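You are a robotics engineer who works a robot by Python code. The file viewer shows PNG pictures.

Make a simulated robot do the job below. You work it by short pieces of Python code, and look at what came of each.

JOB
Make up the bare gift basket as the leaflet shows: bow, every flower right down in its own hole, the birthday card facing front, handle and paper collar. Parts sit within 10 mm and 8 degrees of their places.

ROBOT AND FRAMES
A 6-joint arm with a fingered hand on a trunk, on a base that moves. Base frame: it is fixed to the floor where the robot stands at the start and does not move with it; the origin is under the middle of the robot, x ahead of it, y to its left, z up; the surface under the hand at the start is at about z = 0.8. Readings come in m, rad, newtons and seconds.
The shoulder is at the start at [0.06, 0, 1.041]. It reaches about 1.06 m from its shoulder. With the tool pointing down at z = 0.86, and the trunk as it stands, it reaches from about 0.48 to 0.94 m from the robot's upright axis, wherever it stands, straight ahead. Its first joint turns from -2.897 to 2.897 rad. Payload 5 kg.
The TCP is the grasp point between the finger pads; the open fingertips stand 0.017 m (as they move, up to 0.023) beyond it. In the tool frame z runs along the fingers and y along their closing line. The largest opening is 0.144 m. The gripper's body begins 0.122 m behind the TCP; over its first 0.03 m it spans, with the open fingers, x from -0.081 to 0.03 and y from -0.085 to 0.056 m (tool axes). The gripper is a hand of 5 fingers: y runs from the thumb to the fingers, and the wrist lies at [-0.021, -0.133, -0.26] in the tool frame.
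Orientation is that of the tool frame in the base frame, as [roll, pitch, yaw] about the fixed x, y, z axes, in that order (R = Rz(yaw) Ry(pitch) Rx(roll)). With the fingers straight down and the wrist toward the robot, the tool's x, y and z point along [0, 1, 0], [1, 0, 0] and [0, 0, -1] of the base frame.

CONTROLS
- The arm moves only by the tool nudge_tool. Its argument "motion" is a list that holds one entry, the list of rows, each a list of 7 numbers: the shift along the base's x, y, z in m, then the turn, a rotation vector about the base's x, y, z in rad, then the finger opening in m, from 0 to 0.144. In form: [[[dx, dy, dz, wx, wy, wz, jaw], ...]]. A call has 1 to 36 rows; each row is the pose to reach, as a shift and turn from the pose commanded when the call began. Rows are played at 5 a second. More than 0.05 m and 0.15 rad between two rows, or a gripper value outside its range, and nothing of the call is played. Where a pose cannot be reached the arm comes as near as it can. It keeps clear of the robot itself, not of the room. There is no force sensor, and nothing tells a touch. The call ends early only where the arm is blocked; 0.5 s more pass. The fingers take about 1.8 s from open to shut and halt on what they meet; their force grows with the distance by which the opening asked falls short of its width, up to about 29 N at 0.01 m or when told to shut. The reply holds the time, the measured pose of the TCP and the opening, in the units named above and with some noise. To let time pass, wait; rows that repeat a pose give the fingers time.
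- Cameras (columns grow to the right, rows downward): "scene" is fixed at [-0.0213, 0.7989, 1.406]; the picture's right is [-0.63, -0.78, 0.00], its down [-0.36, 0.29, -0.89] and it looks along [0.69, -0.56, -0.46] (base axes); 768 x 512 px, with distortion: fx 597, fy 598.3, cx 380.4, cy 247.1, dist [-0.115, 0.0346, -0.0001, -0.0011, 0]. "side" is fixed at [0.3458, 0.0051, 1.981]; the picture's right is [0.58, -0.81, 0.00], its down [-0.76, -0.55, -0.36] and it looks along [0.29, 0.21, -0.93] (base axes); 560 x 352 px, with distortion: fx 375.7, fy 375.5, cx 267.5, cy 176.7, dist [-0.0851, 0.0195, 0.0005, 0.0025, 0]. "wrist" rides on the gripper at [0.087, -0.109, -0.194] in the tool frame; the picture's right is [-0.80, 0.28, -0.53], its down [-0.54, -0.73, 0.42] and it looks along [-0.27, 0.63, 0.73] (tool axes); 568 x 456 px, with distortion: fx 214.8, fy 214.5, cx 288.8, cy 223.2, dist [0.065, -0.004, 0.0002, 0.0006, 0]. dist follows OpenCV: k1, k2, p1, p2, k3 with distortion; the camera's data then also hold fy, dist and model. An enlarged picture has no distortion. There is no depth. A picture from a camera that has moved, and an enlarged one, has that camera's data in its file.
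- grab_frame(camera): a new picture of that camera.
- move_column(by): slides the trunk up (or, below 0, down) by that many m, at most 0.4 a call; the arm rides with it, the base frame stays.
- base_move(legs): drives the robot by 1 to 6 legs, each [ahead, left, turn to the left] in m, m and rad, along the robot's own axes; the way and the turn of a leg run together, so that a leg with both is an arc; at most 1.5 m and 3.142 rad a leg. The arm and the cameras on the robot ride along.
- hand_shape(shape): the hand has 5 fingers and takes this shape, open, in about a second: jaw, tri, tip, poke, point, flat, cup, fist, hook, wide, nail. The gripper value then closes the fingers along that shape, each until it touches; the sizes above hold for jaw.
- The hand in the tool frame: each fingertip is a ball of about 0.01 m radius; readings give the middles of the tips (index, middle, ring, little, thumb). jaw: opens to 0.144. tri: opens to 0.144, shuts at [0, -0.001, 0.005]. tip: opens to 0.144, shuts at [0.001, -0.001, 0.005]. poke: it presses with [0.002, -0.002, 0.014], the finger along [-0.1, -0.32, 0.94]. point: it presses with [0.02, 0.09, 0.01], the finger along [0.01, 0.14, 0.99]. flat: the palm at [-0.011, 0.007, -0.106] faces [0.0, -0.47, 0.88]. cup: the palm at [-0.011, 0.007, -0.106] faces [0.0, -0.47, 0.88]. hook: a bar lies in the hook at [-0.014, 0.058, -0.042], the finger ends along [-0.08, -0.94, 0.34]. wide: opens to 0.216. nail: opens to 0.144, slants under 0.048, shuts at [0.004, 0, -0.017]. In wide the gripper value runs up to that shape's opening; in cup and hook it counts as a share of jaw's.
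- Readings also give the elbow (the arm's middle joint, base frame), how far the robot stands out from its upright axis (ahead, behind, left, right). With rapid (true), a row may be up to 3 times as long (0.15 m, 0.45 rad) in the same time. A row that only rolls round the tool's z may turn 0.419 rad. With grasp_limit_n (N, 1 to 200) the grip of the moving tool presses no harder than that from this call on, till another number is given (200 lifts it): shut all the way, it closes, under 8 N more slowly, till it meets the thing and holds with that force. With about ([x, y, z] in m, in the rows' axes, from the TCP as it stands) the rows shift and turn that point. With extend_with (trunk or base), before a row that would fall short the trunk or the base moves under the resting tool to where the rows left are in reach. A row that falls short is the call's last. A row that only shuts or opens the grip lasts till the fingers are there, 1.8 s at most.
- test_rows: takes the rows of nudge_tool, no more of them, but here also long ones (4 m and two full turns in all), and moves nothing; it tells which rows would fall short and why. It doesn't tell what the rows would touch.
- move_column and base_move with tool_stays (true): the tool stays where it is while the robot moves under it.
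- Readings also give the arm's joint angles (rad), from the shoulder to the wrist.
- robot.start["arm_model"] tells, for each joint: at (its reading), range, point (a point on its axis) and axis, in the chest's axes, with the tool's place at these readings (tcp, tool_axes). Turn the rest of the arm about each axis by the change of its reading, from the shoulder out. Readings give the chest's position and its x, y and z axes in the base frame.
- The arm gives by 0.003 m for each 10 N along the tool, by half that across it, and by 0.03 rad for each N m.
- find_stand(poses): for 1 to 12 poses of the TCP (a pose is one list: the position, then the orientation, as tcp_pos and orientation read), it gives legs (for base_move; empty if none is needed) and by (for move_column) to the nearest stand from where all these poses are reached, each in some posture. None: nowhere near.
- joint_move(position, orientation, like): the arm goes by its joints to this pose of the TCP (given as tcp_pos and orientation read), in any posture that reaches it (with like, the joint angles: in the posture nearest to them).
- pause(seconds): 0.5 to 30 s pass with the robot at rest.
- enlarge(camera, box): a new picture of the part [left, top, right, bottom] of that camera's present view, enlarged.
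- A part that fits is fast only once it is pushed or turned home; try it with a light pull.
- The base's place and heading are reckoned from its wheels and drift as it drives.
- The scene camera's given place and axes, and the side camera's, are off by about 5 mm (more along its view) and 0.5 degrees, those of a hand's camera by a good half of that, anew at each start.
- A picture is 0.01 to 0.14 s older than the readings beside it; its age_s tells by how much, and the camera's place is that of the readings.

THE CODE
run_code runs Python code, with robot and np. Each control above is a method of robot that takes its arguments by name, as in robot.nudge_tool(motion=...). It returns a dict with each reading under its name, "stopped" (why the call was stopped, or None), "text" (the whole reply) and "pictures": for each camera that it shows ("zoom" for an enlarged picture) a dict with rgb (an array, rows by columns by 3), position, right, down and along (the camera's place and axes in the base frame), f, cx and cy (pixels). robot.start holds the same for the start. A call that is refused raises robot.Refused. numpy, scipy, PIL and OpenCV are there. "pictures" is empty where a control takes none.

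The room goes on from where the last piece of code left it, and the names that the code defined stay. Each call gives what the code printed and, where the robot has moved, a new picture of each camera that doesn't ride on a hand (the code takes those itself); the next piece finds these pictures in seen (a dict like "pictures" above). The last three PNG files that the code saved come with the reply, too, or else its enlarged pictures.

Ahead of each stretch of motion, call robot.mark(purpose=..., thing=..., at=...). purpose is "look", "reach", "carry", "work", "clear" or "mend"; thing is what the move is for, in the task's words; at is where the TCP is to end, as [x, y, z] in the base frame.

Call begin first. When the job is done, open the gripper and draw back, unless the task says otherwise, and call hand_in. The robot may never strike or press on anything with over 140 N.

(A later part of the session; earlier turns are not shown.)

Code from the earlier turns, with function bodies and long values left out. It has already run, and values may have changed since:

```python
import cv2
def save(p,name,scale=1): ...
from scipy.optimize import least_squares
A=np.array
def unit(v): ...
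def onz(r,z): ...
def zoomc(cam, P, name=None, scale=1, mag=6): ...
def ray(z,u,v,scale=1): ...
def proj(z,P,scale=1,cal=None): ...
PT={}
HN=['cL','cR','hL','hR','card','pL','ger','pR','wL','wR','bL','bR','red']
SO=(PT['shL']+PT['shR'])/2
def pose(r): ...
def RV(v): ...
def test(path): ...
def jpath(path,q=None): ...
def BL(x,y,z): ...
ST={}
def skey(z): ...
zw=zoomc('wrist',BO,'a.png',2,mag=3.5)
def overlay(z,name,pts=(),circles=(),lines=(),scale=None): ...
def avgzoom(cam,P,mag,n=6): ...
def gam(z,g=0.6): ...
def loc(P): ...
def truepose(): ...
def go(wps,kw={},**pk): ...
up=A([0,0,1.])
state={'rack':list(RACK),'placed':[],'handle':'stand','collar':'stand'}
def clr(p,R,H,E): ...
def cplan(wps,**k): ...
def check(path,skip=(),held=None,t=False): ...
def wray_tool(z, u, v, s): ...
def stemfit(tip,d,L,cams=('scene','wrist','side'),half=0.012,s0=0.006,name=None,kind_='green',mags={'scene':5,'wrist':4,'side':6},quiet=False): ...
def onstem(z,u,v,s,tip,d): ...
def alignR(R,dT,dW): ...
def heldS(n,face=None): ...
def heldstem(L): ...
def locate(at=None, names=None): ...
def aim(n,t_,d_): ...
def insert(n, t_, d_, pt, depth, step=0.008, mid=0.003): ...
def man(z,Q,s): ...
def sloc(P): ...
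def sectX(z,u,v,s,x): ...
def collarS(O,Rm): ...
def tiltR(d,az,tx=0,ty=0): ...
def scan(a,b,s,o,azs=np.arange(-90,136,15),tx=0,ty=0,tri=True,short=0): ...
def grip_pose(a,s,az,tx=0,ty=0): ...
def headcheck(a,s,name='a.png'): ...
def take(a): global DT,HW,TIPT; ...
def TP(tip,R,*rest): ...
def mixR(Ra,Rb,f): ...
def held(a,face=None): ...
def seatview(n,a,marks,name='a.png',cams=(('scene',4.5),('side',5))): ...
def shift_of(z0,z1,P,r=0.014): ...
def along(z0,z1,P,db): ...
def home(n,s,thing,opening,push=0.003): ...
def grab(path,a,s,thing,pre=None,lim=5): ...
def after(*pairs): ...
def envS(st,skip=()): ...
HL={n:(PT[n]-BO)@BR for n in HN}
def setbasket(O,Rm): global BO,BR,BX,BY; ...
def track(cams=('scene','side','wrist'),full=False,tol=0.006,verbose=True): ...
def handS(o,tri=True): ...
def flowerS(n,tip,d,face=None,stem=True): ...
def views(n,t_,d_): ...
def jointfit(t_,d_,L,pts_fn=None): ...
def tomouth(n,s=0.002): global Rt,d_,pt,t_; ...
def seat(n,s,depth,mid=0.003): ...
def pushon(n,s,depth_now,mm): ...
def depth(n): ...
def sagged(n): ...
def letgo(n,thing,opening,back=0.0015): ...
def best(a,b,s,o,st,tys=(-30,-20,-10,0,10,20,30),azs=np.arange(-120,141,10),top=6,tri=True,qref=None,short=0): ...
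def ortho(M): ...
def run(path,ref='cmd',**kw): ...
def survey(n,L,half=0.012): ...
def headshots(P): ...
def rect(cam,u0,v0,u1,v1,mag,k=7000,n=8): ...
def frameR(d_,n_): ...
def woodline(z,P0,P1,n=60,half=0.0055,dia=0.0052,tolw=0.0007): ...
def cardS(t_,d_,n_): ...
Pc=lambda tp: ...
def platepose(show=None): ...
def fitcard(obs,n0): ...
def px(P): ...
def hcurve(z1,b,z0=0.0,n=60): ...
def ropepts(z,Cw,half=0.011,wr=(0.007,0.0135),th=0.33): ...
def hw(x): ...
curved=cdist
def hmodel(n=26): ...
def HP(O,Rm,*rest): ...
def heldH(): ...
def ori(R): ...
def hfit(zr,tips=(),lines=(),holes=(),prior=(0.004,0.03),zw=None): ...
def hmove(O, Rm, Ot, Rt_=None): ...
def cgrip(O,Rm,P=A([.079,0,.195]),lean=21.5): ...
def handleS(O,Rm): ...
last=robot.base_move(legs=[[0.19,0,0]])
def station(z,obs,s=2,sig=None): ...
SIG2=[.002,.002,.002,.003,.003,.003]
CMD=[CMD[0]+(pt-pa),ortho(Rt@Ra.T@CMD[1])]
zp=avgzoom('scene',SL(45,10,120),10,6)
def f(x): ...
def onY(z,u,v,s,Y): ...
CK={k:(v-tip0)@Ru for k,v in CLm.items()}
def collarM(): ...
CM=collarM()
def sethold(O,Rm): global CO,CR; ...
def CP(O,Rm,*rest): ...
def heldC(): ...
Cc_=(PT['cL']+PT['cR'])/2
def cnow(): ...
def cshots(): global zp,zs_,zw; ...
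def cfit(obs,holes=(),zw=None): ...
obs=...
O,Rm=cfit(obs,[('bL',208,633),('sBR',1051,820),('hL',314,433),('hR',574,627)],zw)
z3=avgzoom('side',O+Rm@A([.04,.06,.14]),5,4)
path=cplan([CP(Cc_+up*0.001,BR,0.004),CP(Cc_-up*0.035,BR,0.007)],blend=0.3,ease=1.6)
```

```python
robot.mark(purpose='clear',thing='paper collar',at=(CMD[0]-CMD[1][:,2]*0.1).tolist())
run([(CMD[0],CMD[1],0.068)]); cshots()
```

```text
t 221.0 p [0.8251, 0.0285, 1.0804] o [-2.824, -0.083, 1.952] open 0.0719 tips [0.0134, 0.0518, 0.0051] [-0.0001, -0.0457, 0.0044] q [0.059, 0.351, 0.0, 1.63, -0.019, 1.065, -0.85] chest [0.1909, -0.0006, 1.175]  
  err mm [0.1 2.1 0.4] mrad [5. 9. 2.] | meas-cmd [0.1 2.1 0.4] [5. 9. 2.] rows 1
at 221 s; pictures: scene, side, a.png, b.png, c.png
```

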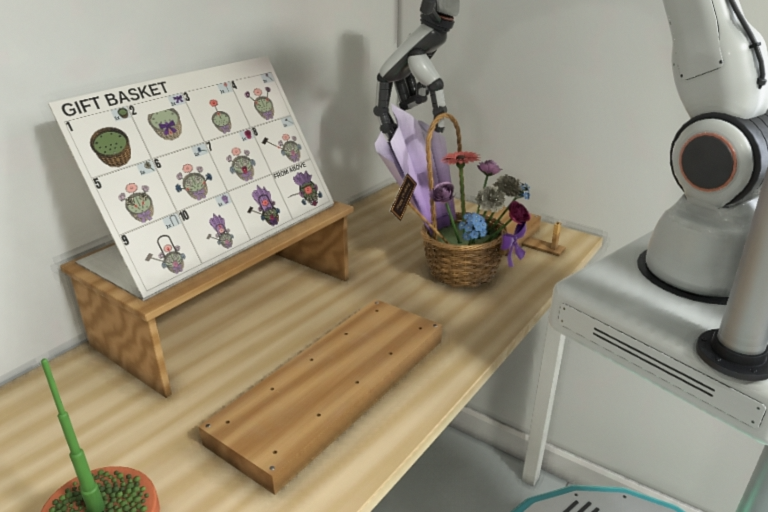

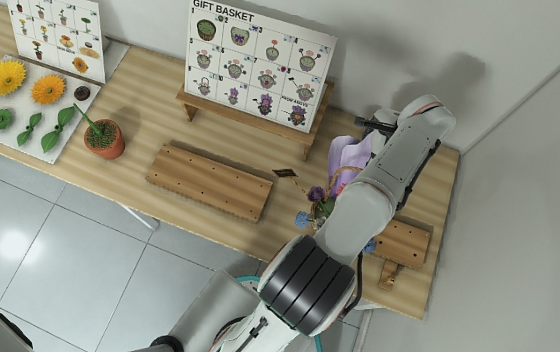

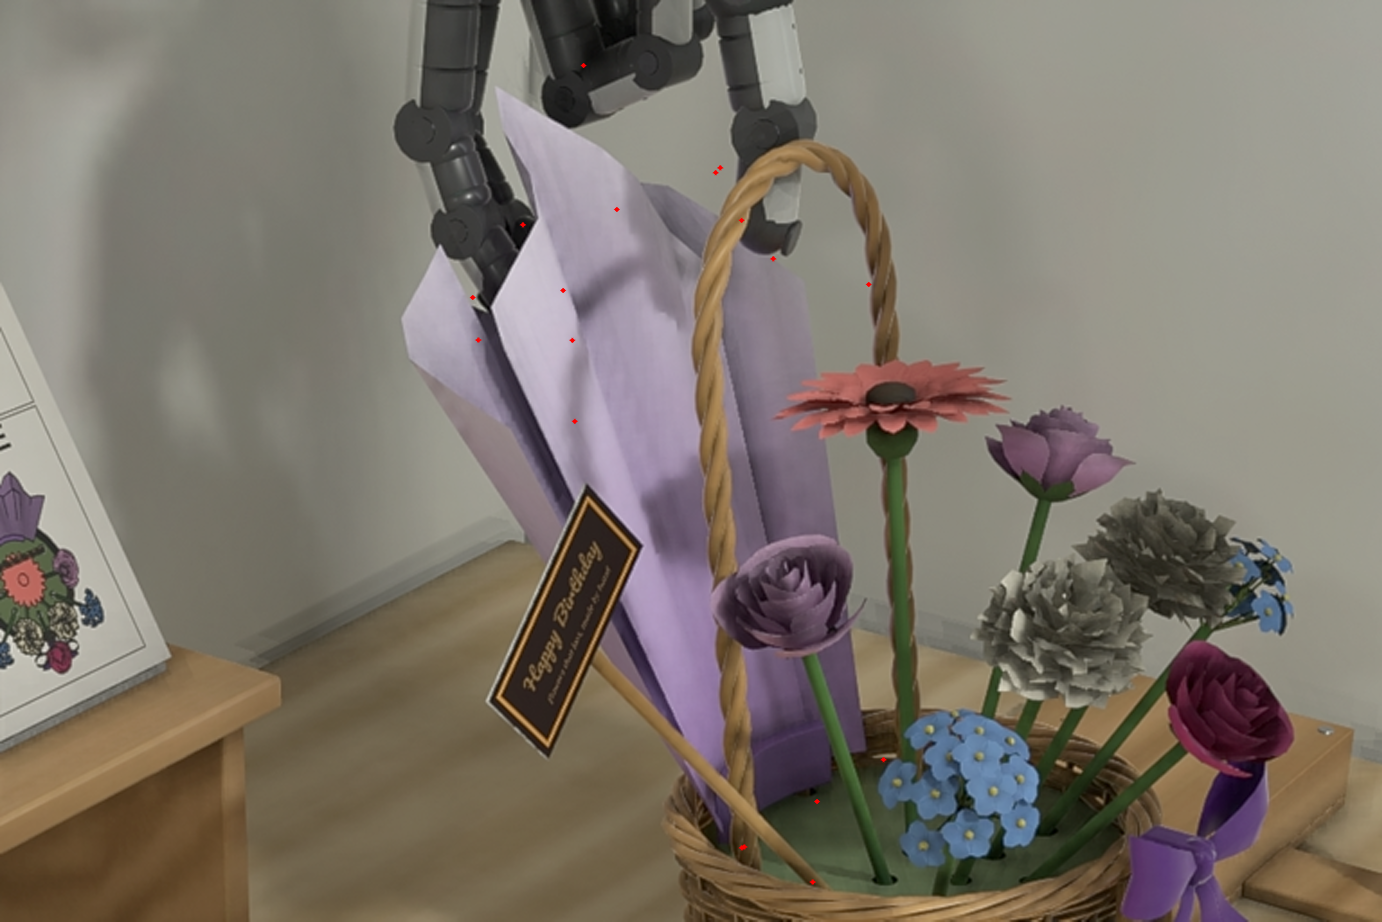

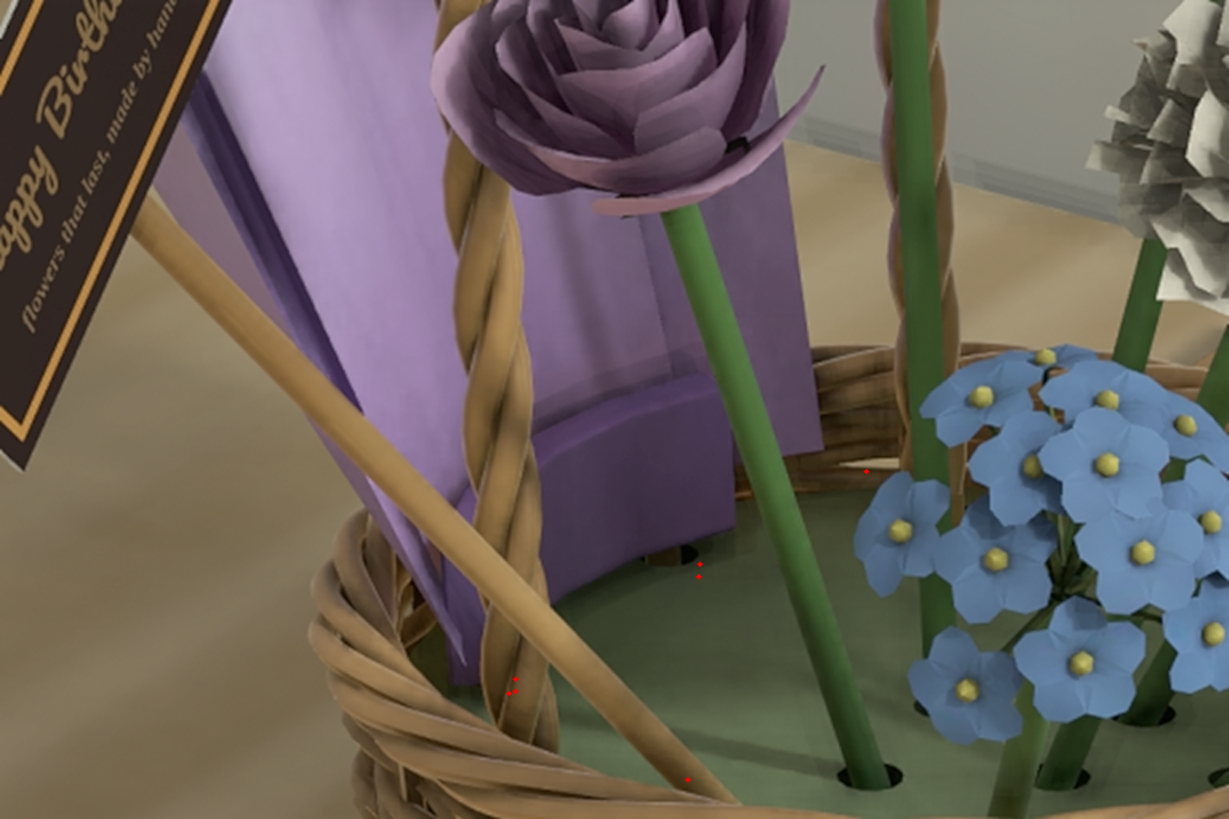

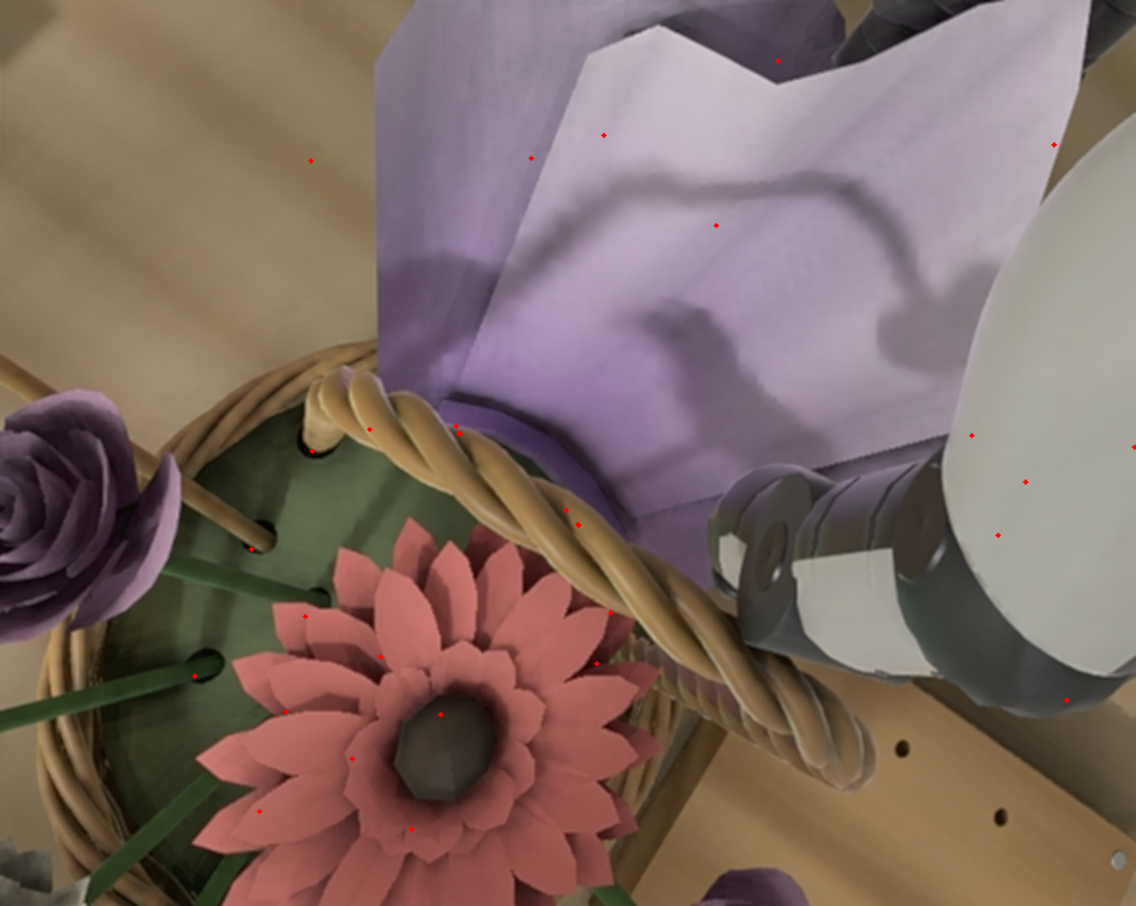

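```python
print(last['fingertips'])
robot.mark(purpose='mend',thing='paper collar',at=CMD[0].tolist())
run([(CMD[0],CMD[1],o) for o in (0.063,0.058,0.053,0.048,0.043,0.038)]); print(last['fingertips']); cshots()
```

```text
[[0.0134, 0.0518, 0.0051], [-0.0116, 0.0436, 0.0049], [-0.0358, -0.0099, -0.0793], [-0.052, -0.0126, -0.0878], [-0.0001, -0.0457, 0.0044]]
t 224.1 p [0.8256, 0.0269, 1.0802] o [-2.823, -0.082, 1.952] open 0.0386 tips [0.0118, 0.0277, 0.0052] [-0.0003, -0.0268, 0.0038] q [0.058, 0.351, 0.0, 1.63, -0.021, 1.065, -0.848] chest [0.1911, -0.0006, 1.175]  
  err mm [0.6 0.5 0.2] mrad [4. 9. 2.] | meas-cmd [0.6 0.5 0.2] [4. 9. 2.] rows 6
[[0.0118, 0.0277, 0.0052], [-0.0119, 0.0274, 0.005], [-0.0357, -0.0101, -0.0805], [-0.0514, -0.0117, -0.0893], [-0.0003, -0.0268, 0.0038]]
at 224 s; pictures: scene, side, a.png, b.png, c.png
```

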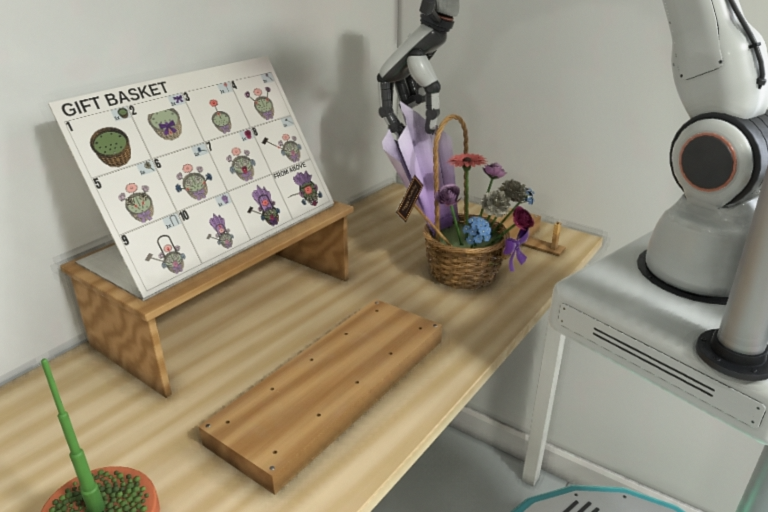

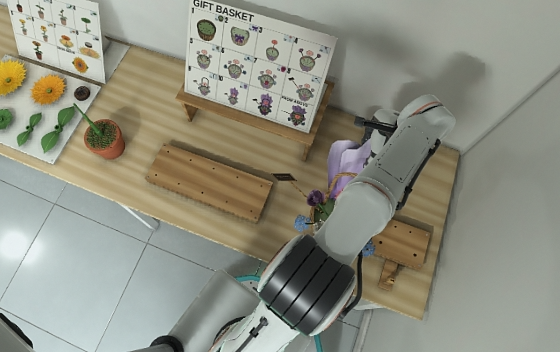

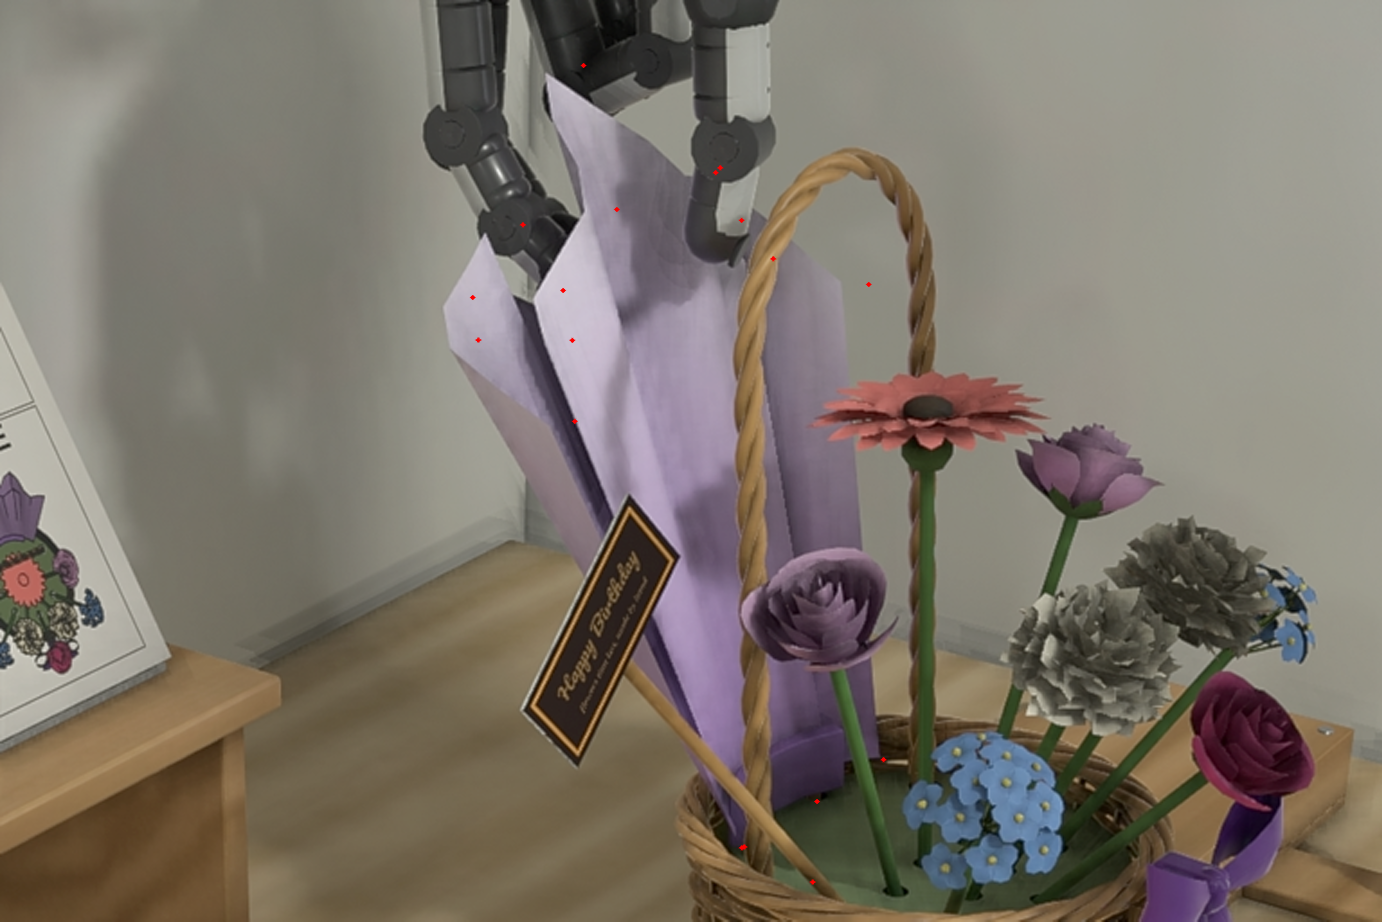

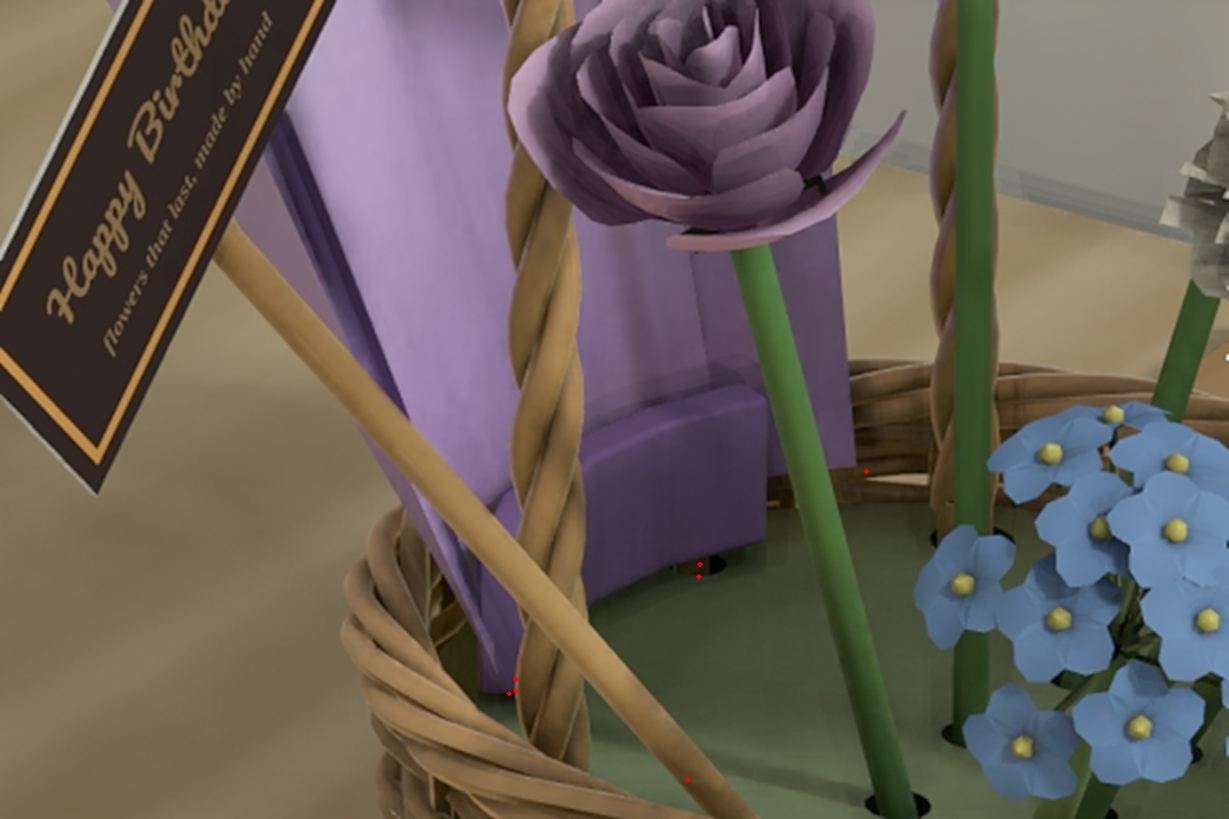

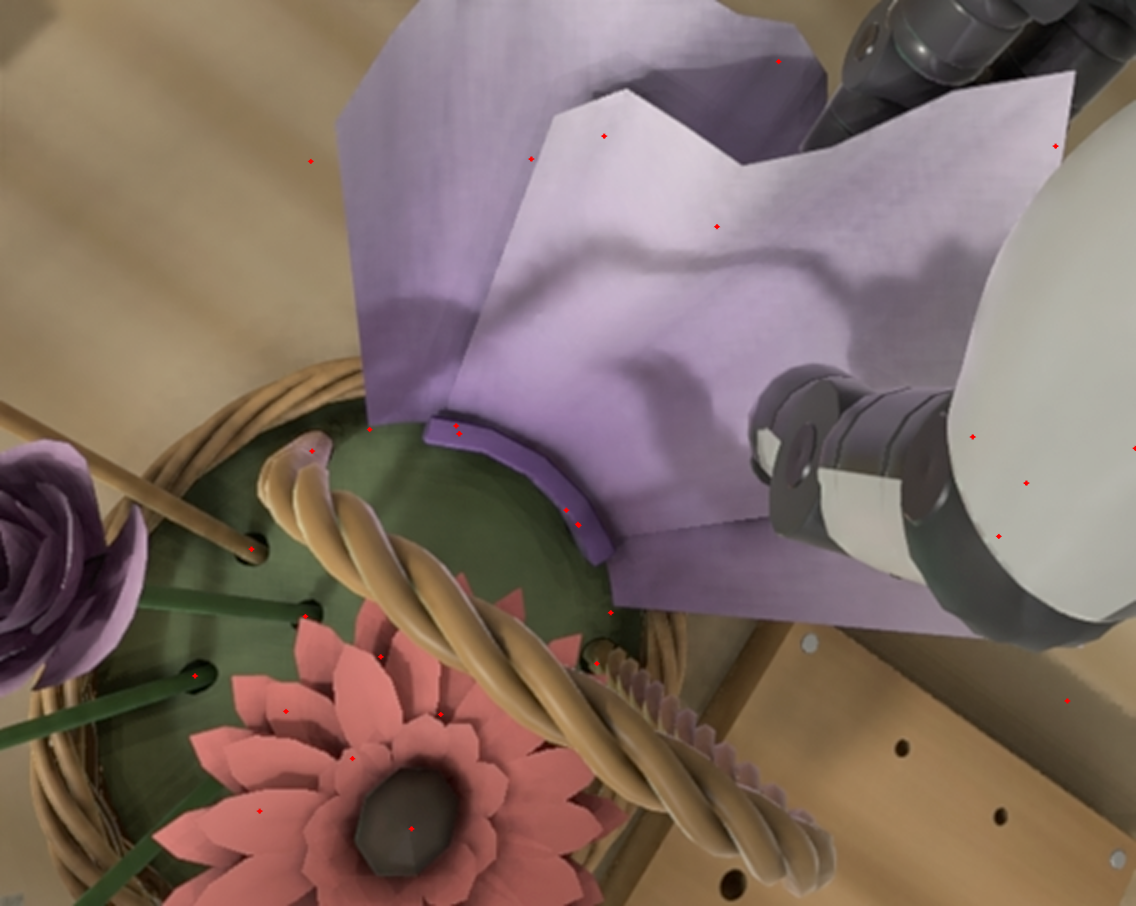

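```python
dq=unit(BX*np.sin(np.radians(22.5))+up*np.cos(np.radians(22.5))-BY*0.04)
zr0=avgzoom('scene',BL(90,0,130),3.2,4); zp0=zp
robot.mark(purpose='clear',thing='paper collar',at=(CMD[0]+dq*0.1).tolist())
go([(CMD[0]+dq*0.022,None,0.038,0.005)],ease=1.2); print(last['fingertips'])
zr1=avgzoom('scene',BL(90,0,130),3.2,4); zp=avgzoom('scene',BL(55,0,35),9,4)
df=lambda a,b:np.clip(np.abs(a['rgb'].astype(int)-b['rgb'].astype(int))*4,0,255).astype(np.uint8)
save(np.vstack([np.hstack([zr1['rgb'],df(zr0,zr1)]),np.hstack([zp['rgb'],df(zp0,zp)])]),'a.png')
```

```text
t 225.8 p [0.8338, 0.0296, 1.1009] o [-2.823, -0.082, 1.952] open 0.0378 tips [0.0119, 0.0287, 0.0061] [0.0001, -0.0296, 0.0039] q [0.056, 0.356, 0.0, 1.569, -0.052, 1.127, -0.846] chest [0.1911, -0.0005, 1.175]  
  err mm [0.4 2.2 0.6] mrad [4. 9. 2.] | meas-cmd [0.4 2.2 0.6] [4. 9. 2.] rows 6
[[0.0119, 0.0287, 0.0061], [-0.0122, 0.0289, 0.006], [-0.0347, -0.0099, -0.0785], [-0.051, -0.0121, -0.0869], [0.0001, -0.0296, 0.0039]]
at 226 s; pictures: scene, side, a.png
```

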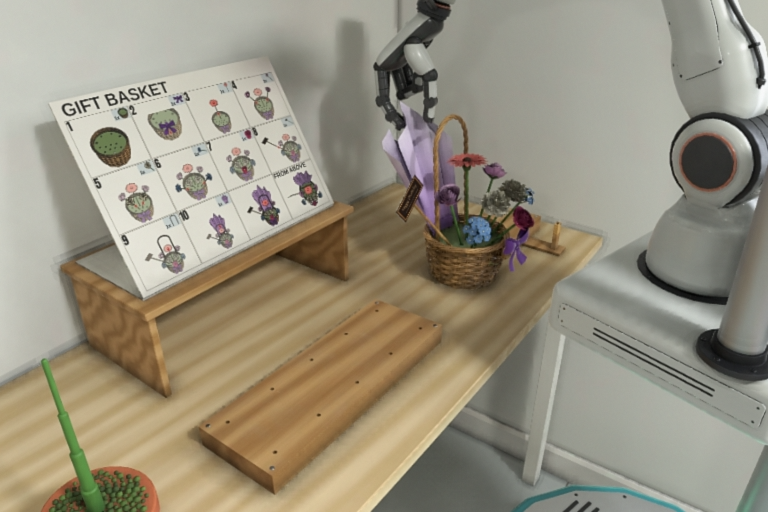

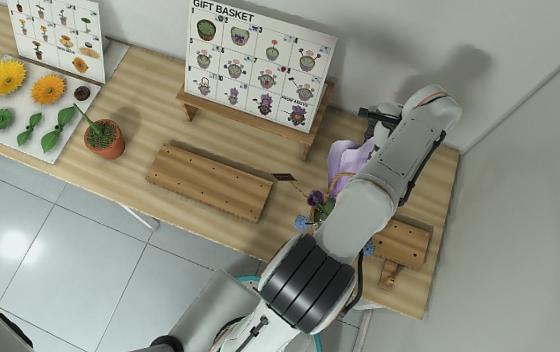

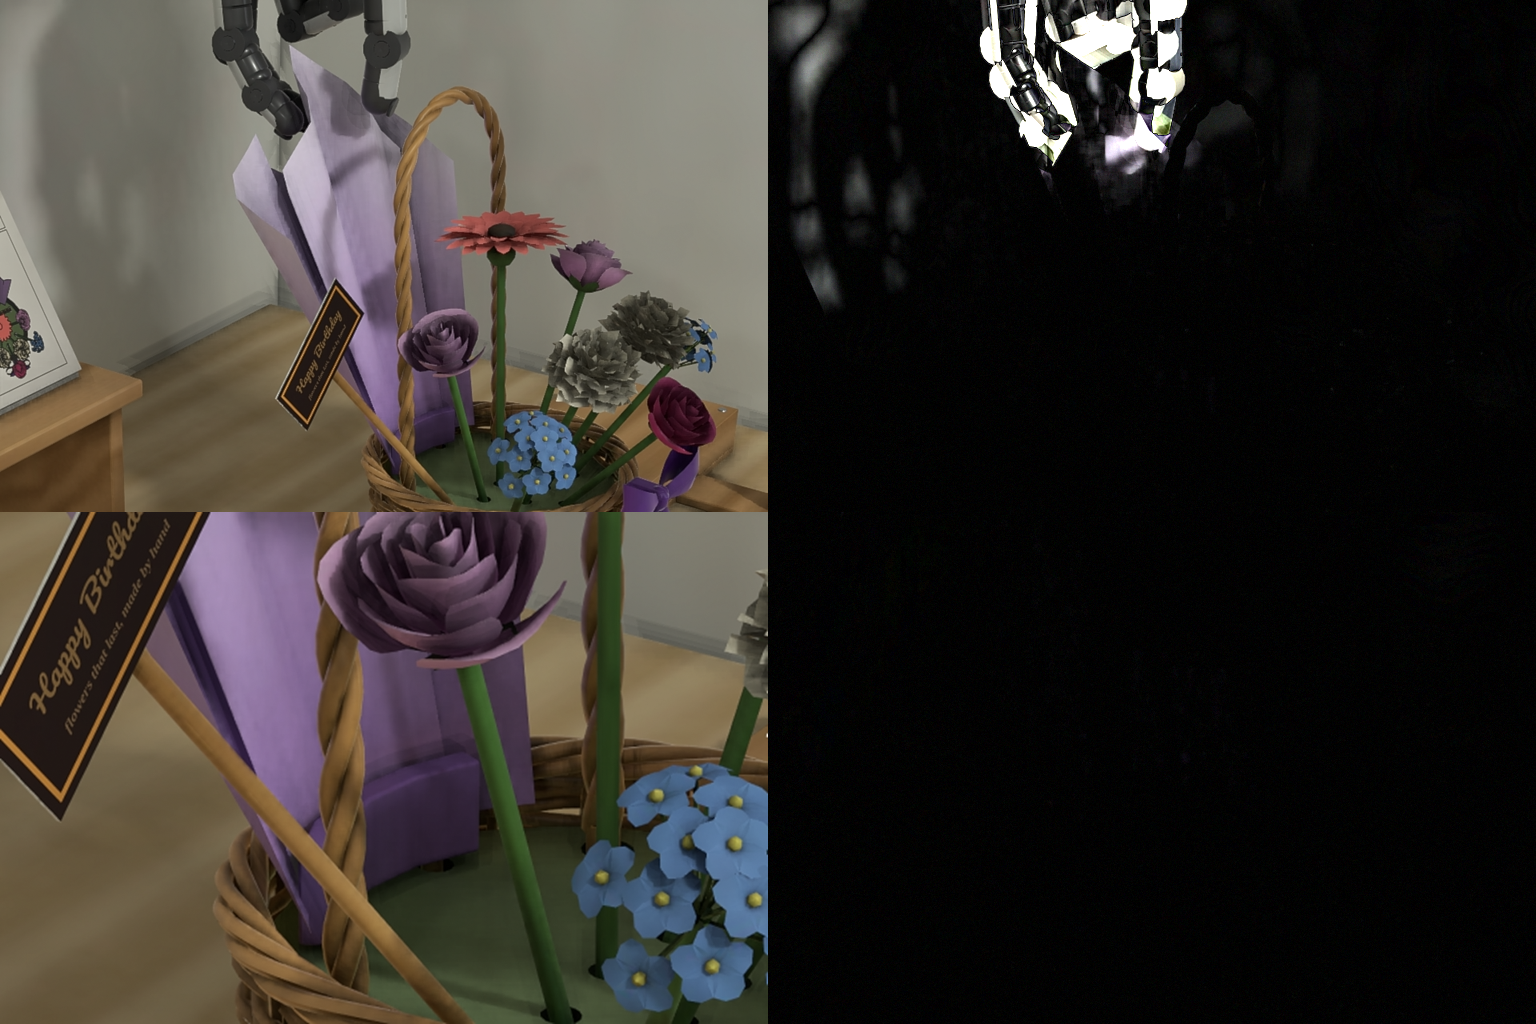

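```python
zw=avgzoom('wrist',BL(20,0,0),3.5,4); overlay(gam(zw,.8),'a.png',pts=[PT[n] for n in HN]+[PT['sBR'],PT['sBL'],PT['shL']],scale=2)
zb=avgzoom('scene',BL(0,0,0),9,4); overlay(gam(zb,.8),'b.png',pts=[PT[n] for n in HN],scale=1.6)
zh=avgzoom('scene',BL(40,0,130),3.2,4)
Cm=hmodel(60); Hc=(PT['hL']+PT['hR'])/2
def hpose(x): return Hc-up*0.0346+BX*x[0]+BY*x[1],BR@RV(x[2:5])
x=A([-.001,0,0,.07,0])
for it in range(2):
    O,Rm=hpose(x); rp=ropepts(zh,O+Cm@Rm.T)
    s=least_squares(lambda x:np.r_[curved(zh,hpose(x)[0]+Cm@hpose(x)[1].T,rp[:,:2]),(x[0]+.0173*x[3])/.0005,x[1]/.001,x[2]/.002,x[4]/.02],x,loss='soft_l1',x_scale=.001); x=s.x
O,Rm=hpose(x); print(len(rp),x[:2]*1000,np.degrees(x[2:]),'apex',loc(O+Rm[:,2]*.2753)); overlay(gam(zh,.85),'c.png',pts=(O+Cm@Rm.T)[::4])
```

```text
101 [-1.3855  0.4177] [-0.0076  4.1804  0.5146] apex [ 51.    0.5 240. ]
at 226 s; pictures: a.png, b.png, c.png
```

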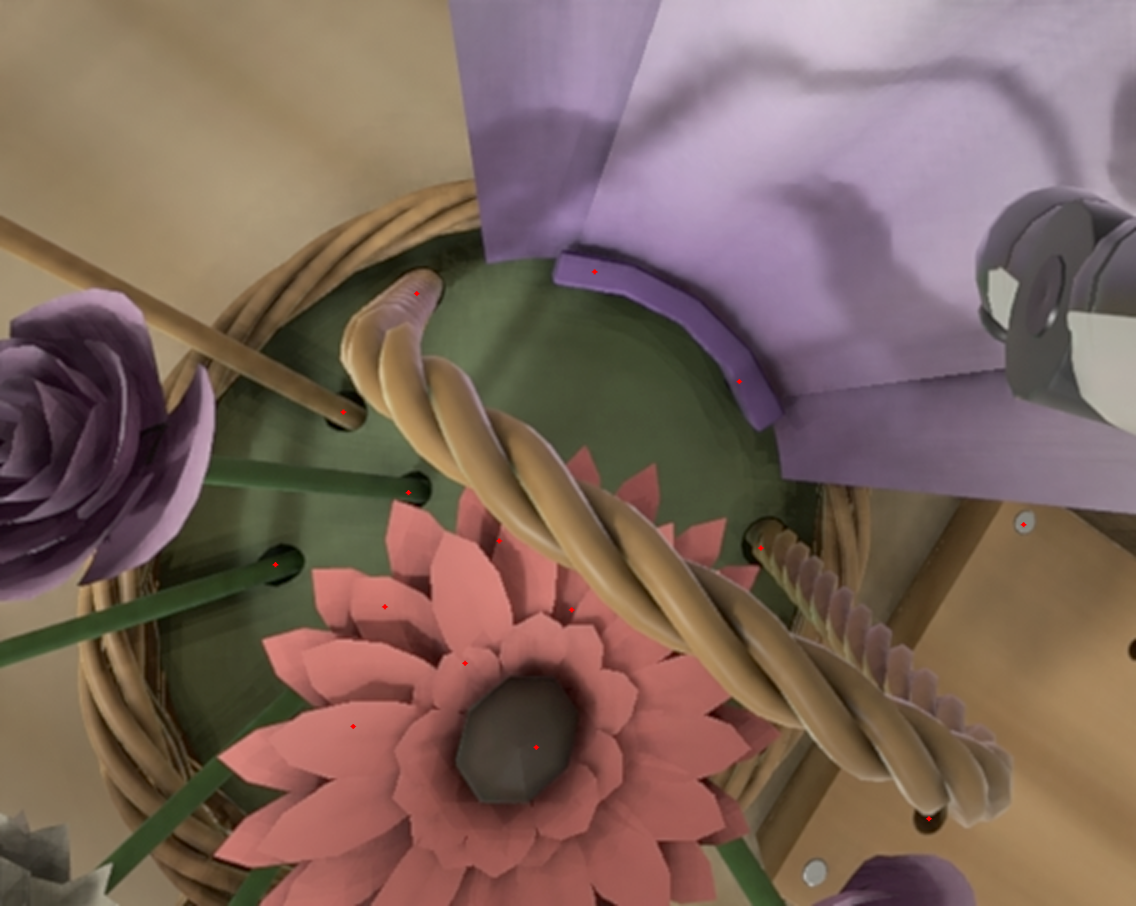

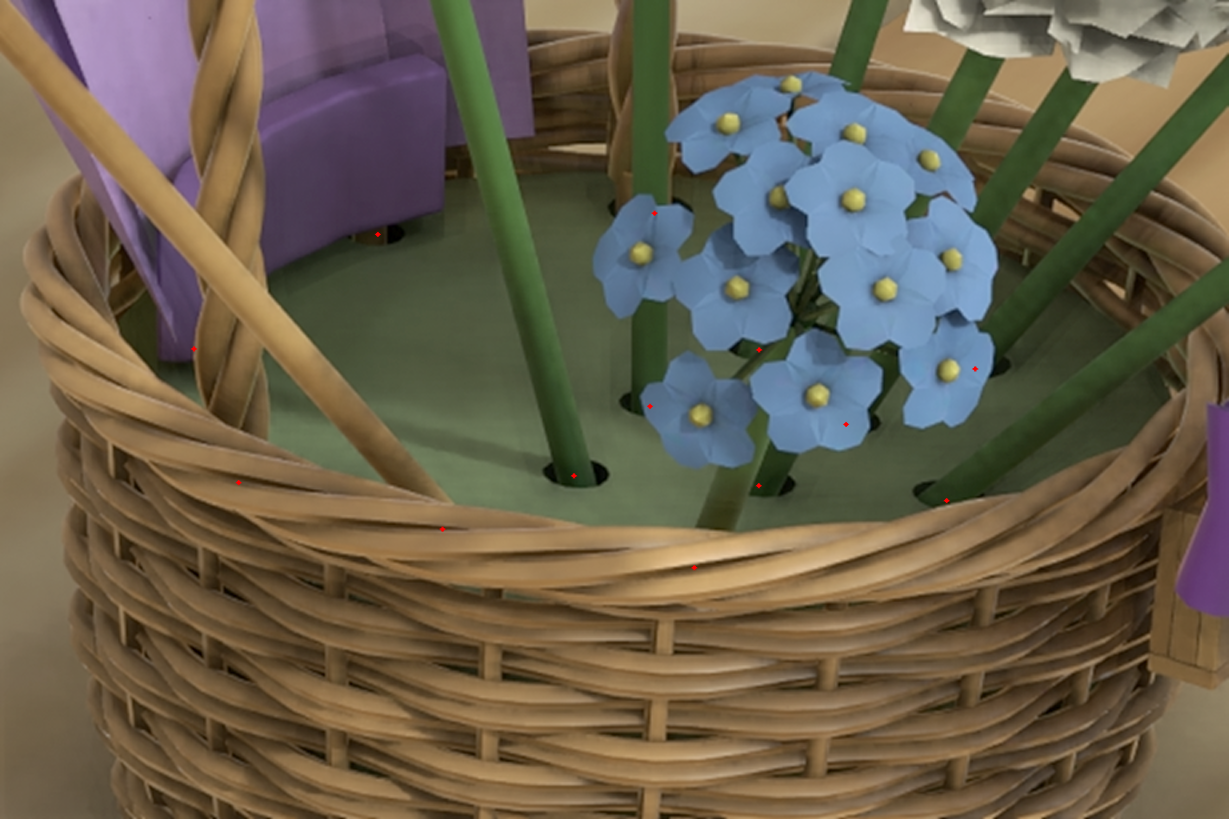

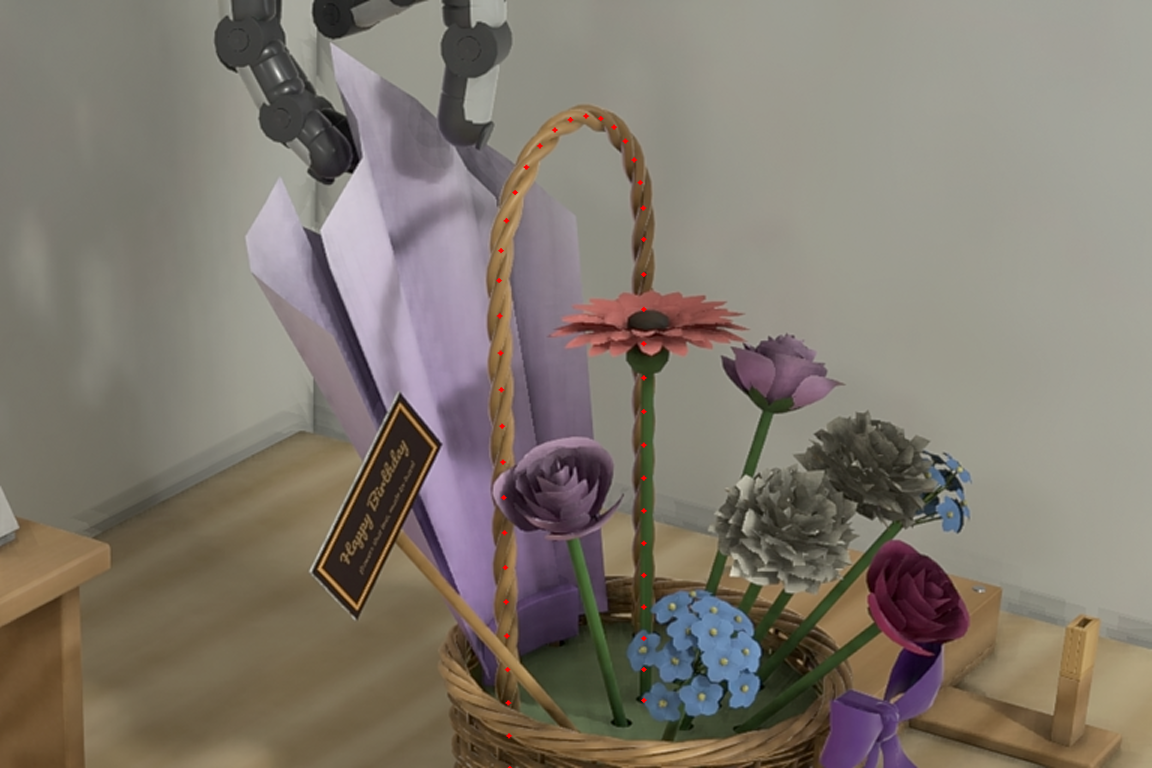

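```python
O0,R0=BO.copy(),BR.copy(); key=skey(zw)
ob=[(zb,'pL',575,473.5,1.6),(zb,'cR',374,234,1.6),(zb,'hR',650,210,1.6),(zb,'ger',651,402,1.6),(zw,'card',346,412,2),(zw,'pL',412,489,2),(zw,'bL',282,564,2),(zw,'hR',766,541,2)]
def f(x):
    ST[key]=x[3:]; Rm=RV(up*x[2])@R0
    return np.r_[np.ravel([(proj(z,O0+[x[0],x[1],0]+Rm@HL[n],s)-[u,v])/s/.7 for z,n,u,v,s in ob]+[(proj(zw,PT[n],2)-[u,v])/2/.4 for n,u,v in[('sBL',1024,522),('shL',929,818),('sFL',815,872)]]),x[3:]/SIG2]
s=least_squares(f,np.zeros(9),loss='soft_l1',x_scale=.001); f(s.x); print(s.x[:2]@BR[:2,:2]*1000,np.degrees(s.x[2]),s.fun.round(1))
Ow,Rw=O.copy(),Rm.copy()
setbasket(O0+[s.x[0],s.x[1],0],RV(up*s.x[2])@R0); Hc=(PT['hL']+PT['hR'])/2; Cc_=(PT['cL']+PT['cR'])/2
pt,Rt=truepose(); print('true-cmd',(pt-CMD[0])*1000)
x=A([-.001,0,0,.07,0])
for it in range(2):
    O,Rm=hpose(x); rp=ropepts(zh,O+Cm@Rm.T)
    s=least_squares(lambda x:np.r_[curved(zh,hpose(x)[0]+Cm@hpose(x)[1].T,rp[:,:2]),(x[0]+.0173*x[3])/.0005,x[1]/.001,x[2]/.002,x[4]/.02],x,loss='soft_l1',x_scale=.001); x=s.x
O,Rm=hpose(x); apex=O+Rm[:,2]*.2753; print(np.degrees(x[2:]),loc(apex))
Ocol,Rcol=Cc_-up*0.035-BX*0.0008,BR@RV([0,np.radians(2.8),0])
def envF(handle=True):
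    E=[envS(state,skip=('handle','collar')),np.c_[Ocol+CM[:,:3]@Rcol.T,CM[:,3]]]
    if handle: Cw=O+hmodel(40)@Rm.T; E.append(np.c_[Cw,np.full(len(Cw),.005)])
    return np.concatenate(E)
dh=Rm[:,2]; Rg=np.stack([np.cross(Rm[:,0],-dh),Rm[:,0],-dh],1); off=pt-CMD[0]; pg=apex-Rg@A([0,-0.0018,0.0055])-off
p0,R0=CMD[0].copy(),CMD[1].copy()
path=cplan([(p0+dq*0.075,R0,0.038,0.016),(BL(85,0,312),mixR(R0,Rg,0.7),0.038,0.022),(pg+dh*0.04,Rg,0.036,0.016),(pg,Rg,0.036,0.012)],w=0.08)
E=envF(); print([int(1000*clr(p+off,R,handS(j),E)) for p,R,j in path]); J=jpath(path); print(J[:,-1].max(),J[[0,len(J)//2,-1]].round(2)); print(A([loc(p) for p,R,j in path]).round(0))
```

```text
[ 0.3656 -0.742 ] 0.6531925776157934 [ 0.9 -0.3 -0.1 -1.2 -0.4  0.  -0.8  1.1  0.5 -0.7  0.4  1.3 -1.1  0.  -0.4  0.8  0.4  0.3  0.9 -2.2 -1.4  0.1 -0.1  0.5 -0.2  0.4 -0.1 -0. ]
true-cmd [-0.3559  1.7326  0.6688]
[-0.0323  4.1671 -0.0525] [ 50.8   0.5 240. ]
[0, 0, -2, -2, 5, 13, 17, 24, 34, 42, 41, 32, 25, 17, 12, 10, 10]
1.684885113242807e-05 [[ 0.05  0.35  0.    1.57 -0.06  1.12 -0.84  0.  ]
 [ 0.06  0.09  0.    1.73 -0.05  1.07 -0.74  0.  ]
 [ 0.08 -0.09  0.    2.11  0.12  0.69 -0.7   0.  ]]
[[138.  -8. 228.]
 [143.  -8. 239.]
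 [148.  -9. 253.]
 [154. -10. 267.]
 [160. -10. 281.]
 [158. -10. 292.]
 [143.  -8. 299.]
 [123.  -5. 304.]
 [103.  -2. 308.]
 [ 85.  -1. 308.]
 [ 72.  -0. 300.]
 [ 62.  -1. 290.]
 [ 56.  -1. 278.]
 [ 55.  -1. 267.]
 [ 54.  -1. 256.]
 [ 53.  -1. 247.]
 [ 53.  -1. 245.]]
at 226 s; pictures: none, as the robot has not moved
```

```python
dq2=unit(BX*np.sin(np.radians(28))+up*np.cos(np.radians(28)))
path=cplan([(p0+dq2*0.08,R0,0.038,0.015),(BL(88,0,314),mixR(R0,Rg,0.7),0.038,0.022),(pg+dh*0.04,Rg,0.036,0.016),(pg,Rg,0.036,0.012)],w=0.08)
print([int(1000*clr(p+off,R,handS(j),E)) for p,R,j in path]); print(test(path).split('\n')[0])
robot.mark(purpose='mend',thing='handle',at=pg.tolist())
r=run(path)
zr1=avgzoom('scene',BL(90,0,130),3.2,4)
p,R=pose(last); z1=zoomc('scene',apex,mag=8); z2=zoomc('wrist',apex,mag=4)
save(np.vstack([np.hstack([zr1['rgb'],df(zr0,zr1) if zr0['cx']==zr1['cx'] else zr0['rgb']]),np.hstack([z1['rgb'],cv2.resize(z2['rgb'],(768,616))[52:564]])]),'a.png'); print((apex-p)@R*1000)
```

```text
[0, 0, 0, 1, 7, 17, 20, 19, 26, 37, 43, 41, 33, 25, 18, 12, 10, 10]
every row is in reach
t 230.5 p [0.7502, 0.0154, 1.1181] o [-3.062, 0.001, 1.813] open 0.0341 tips [0.0114, 0.0275, 0.0061] [0.0001, -0.0292, 0.0046] q [0.082, -0.08, 0.0, 2.096, 0.117, 0.702, -0.705] chest [0.1909, -0.0007, 1.1757]  
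  err mm [ 0.1  1.3 -1.9] mrad [-3.  5.  8.] | meas-cmd [ 0.1  1.3 -1.9] [-3.  5.  8.] rows 18
[ 0.5317 -2.3503  2.9305]
at 231 s; pictures: scene, side, a.png
```

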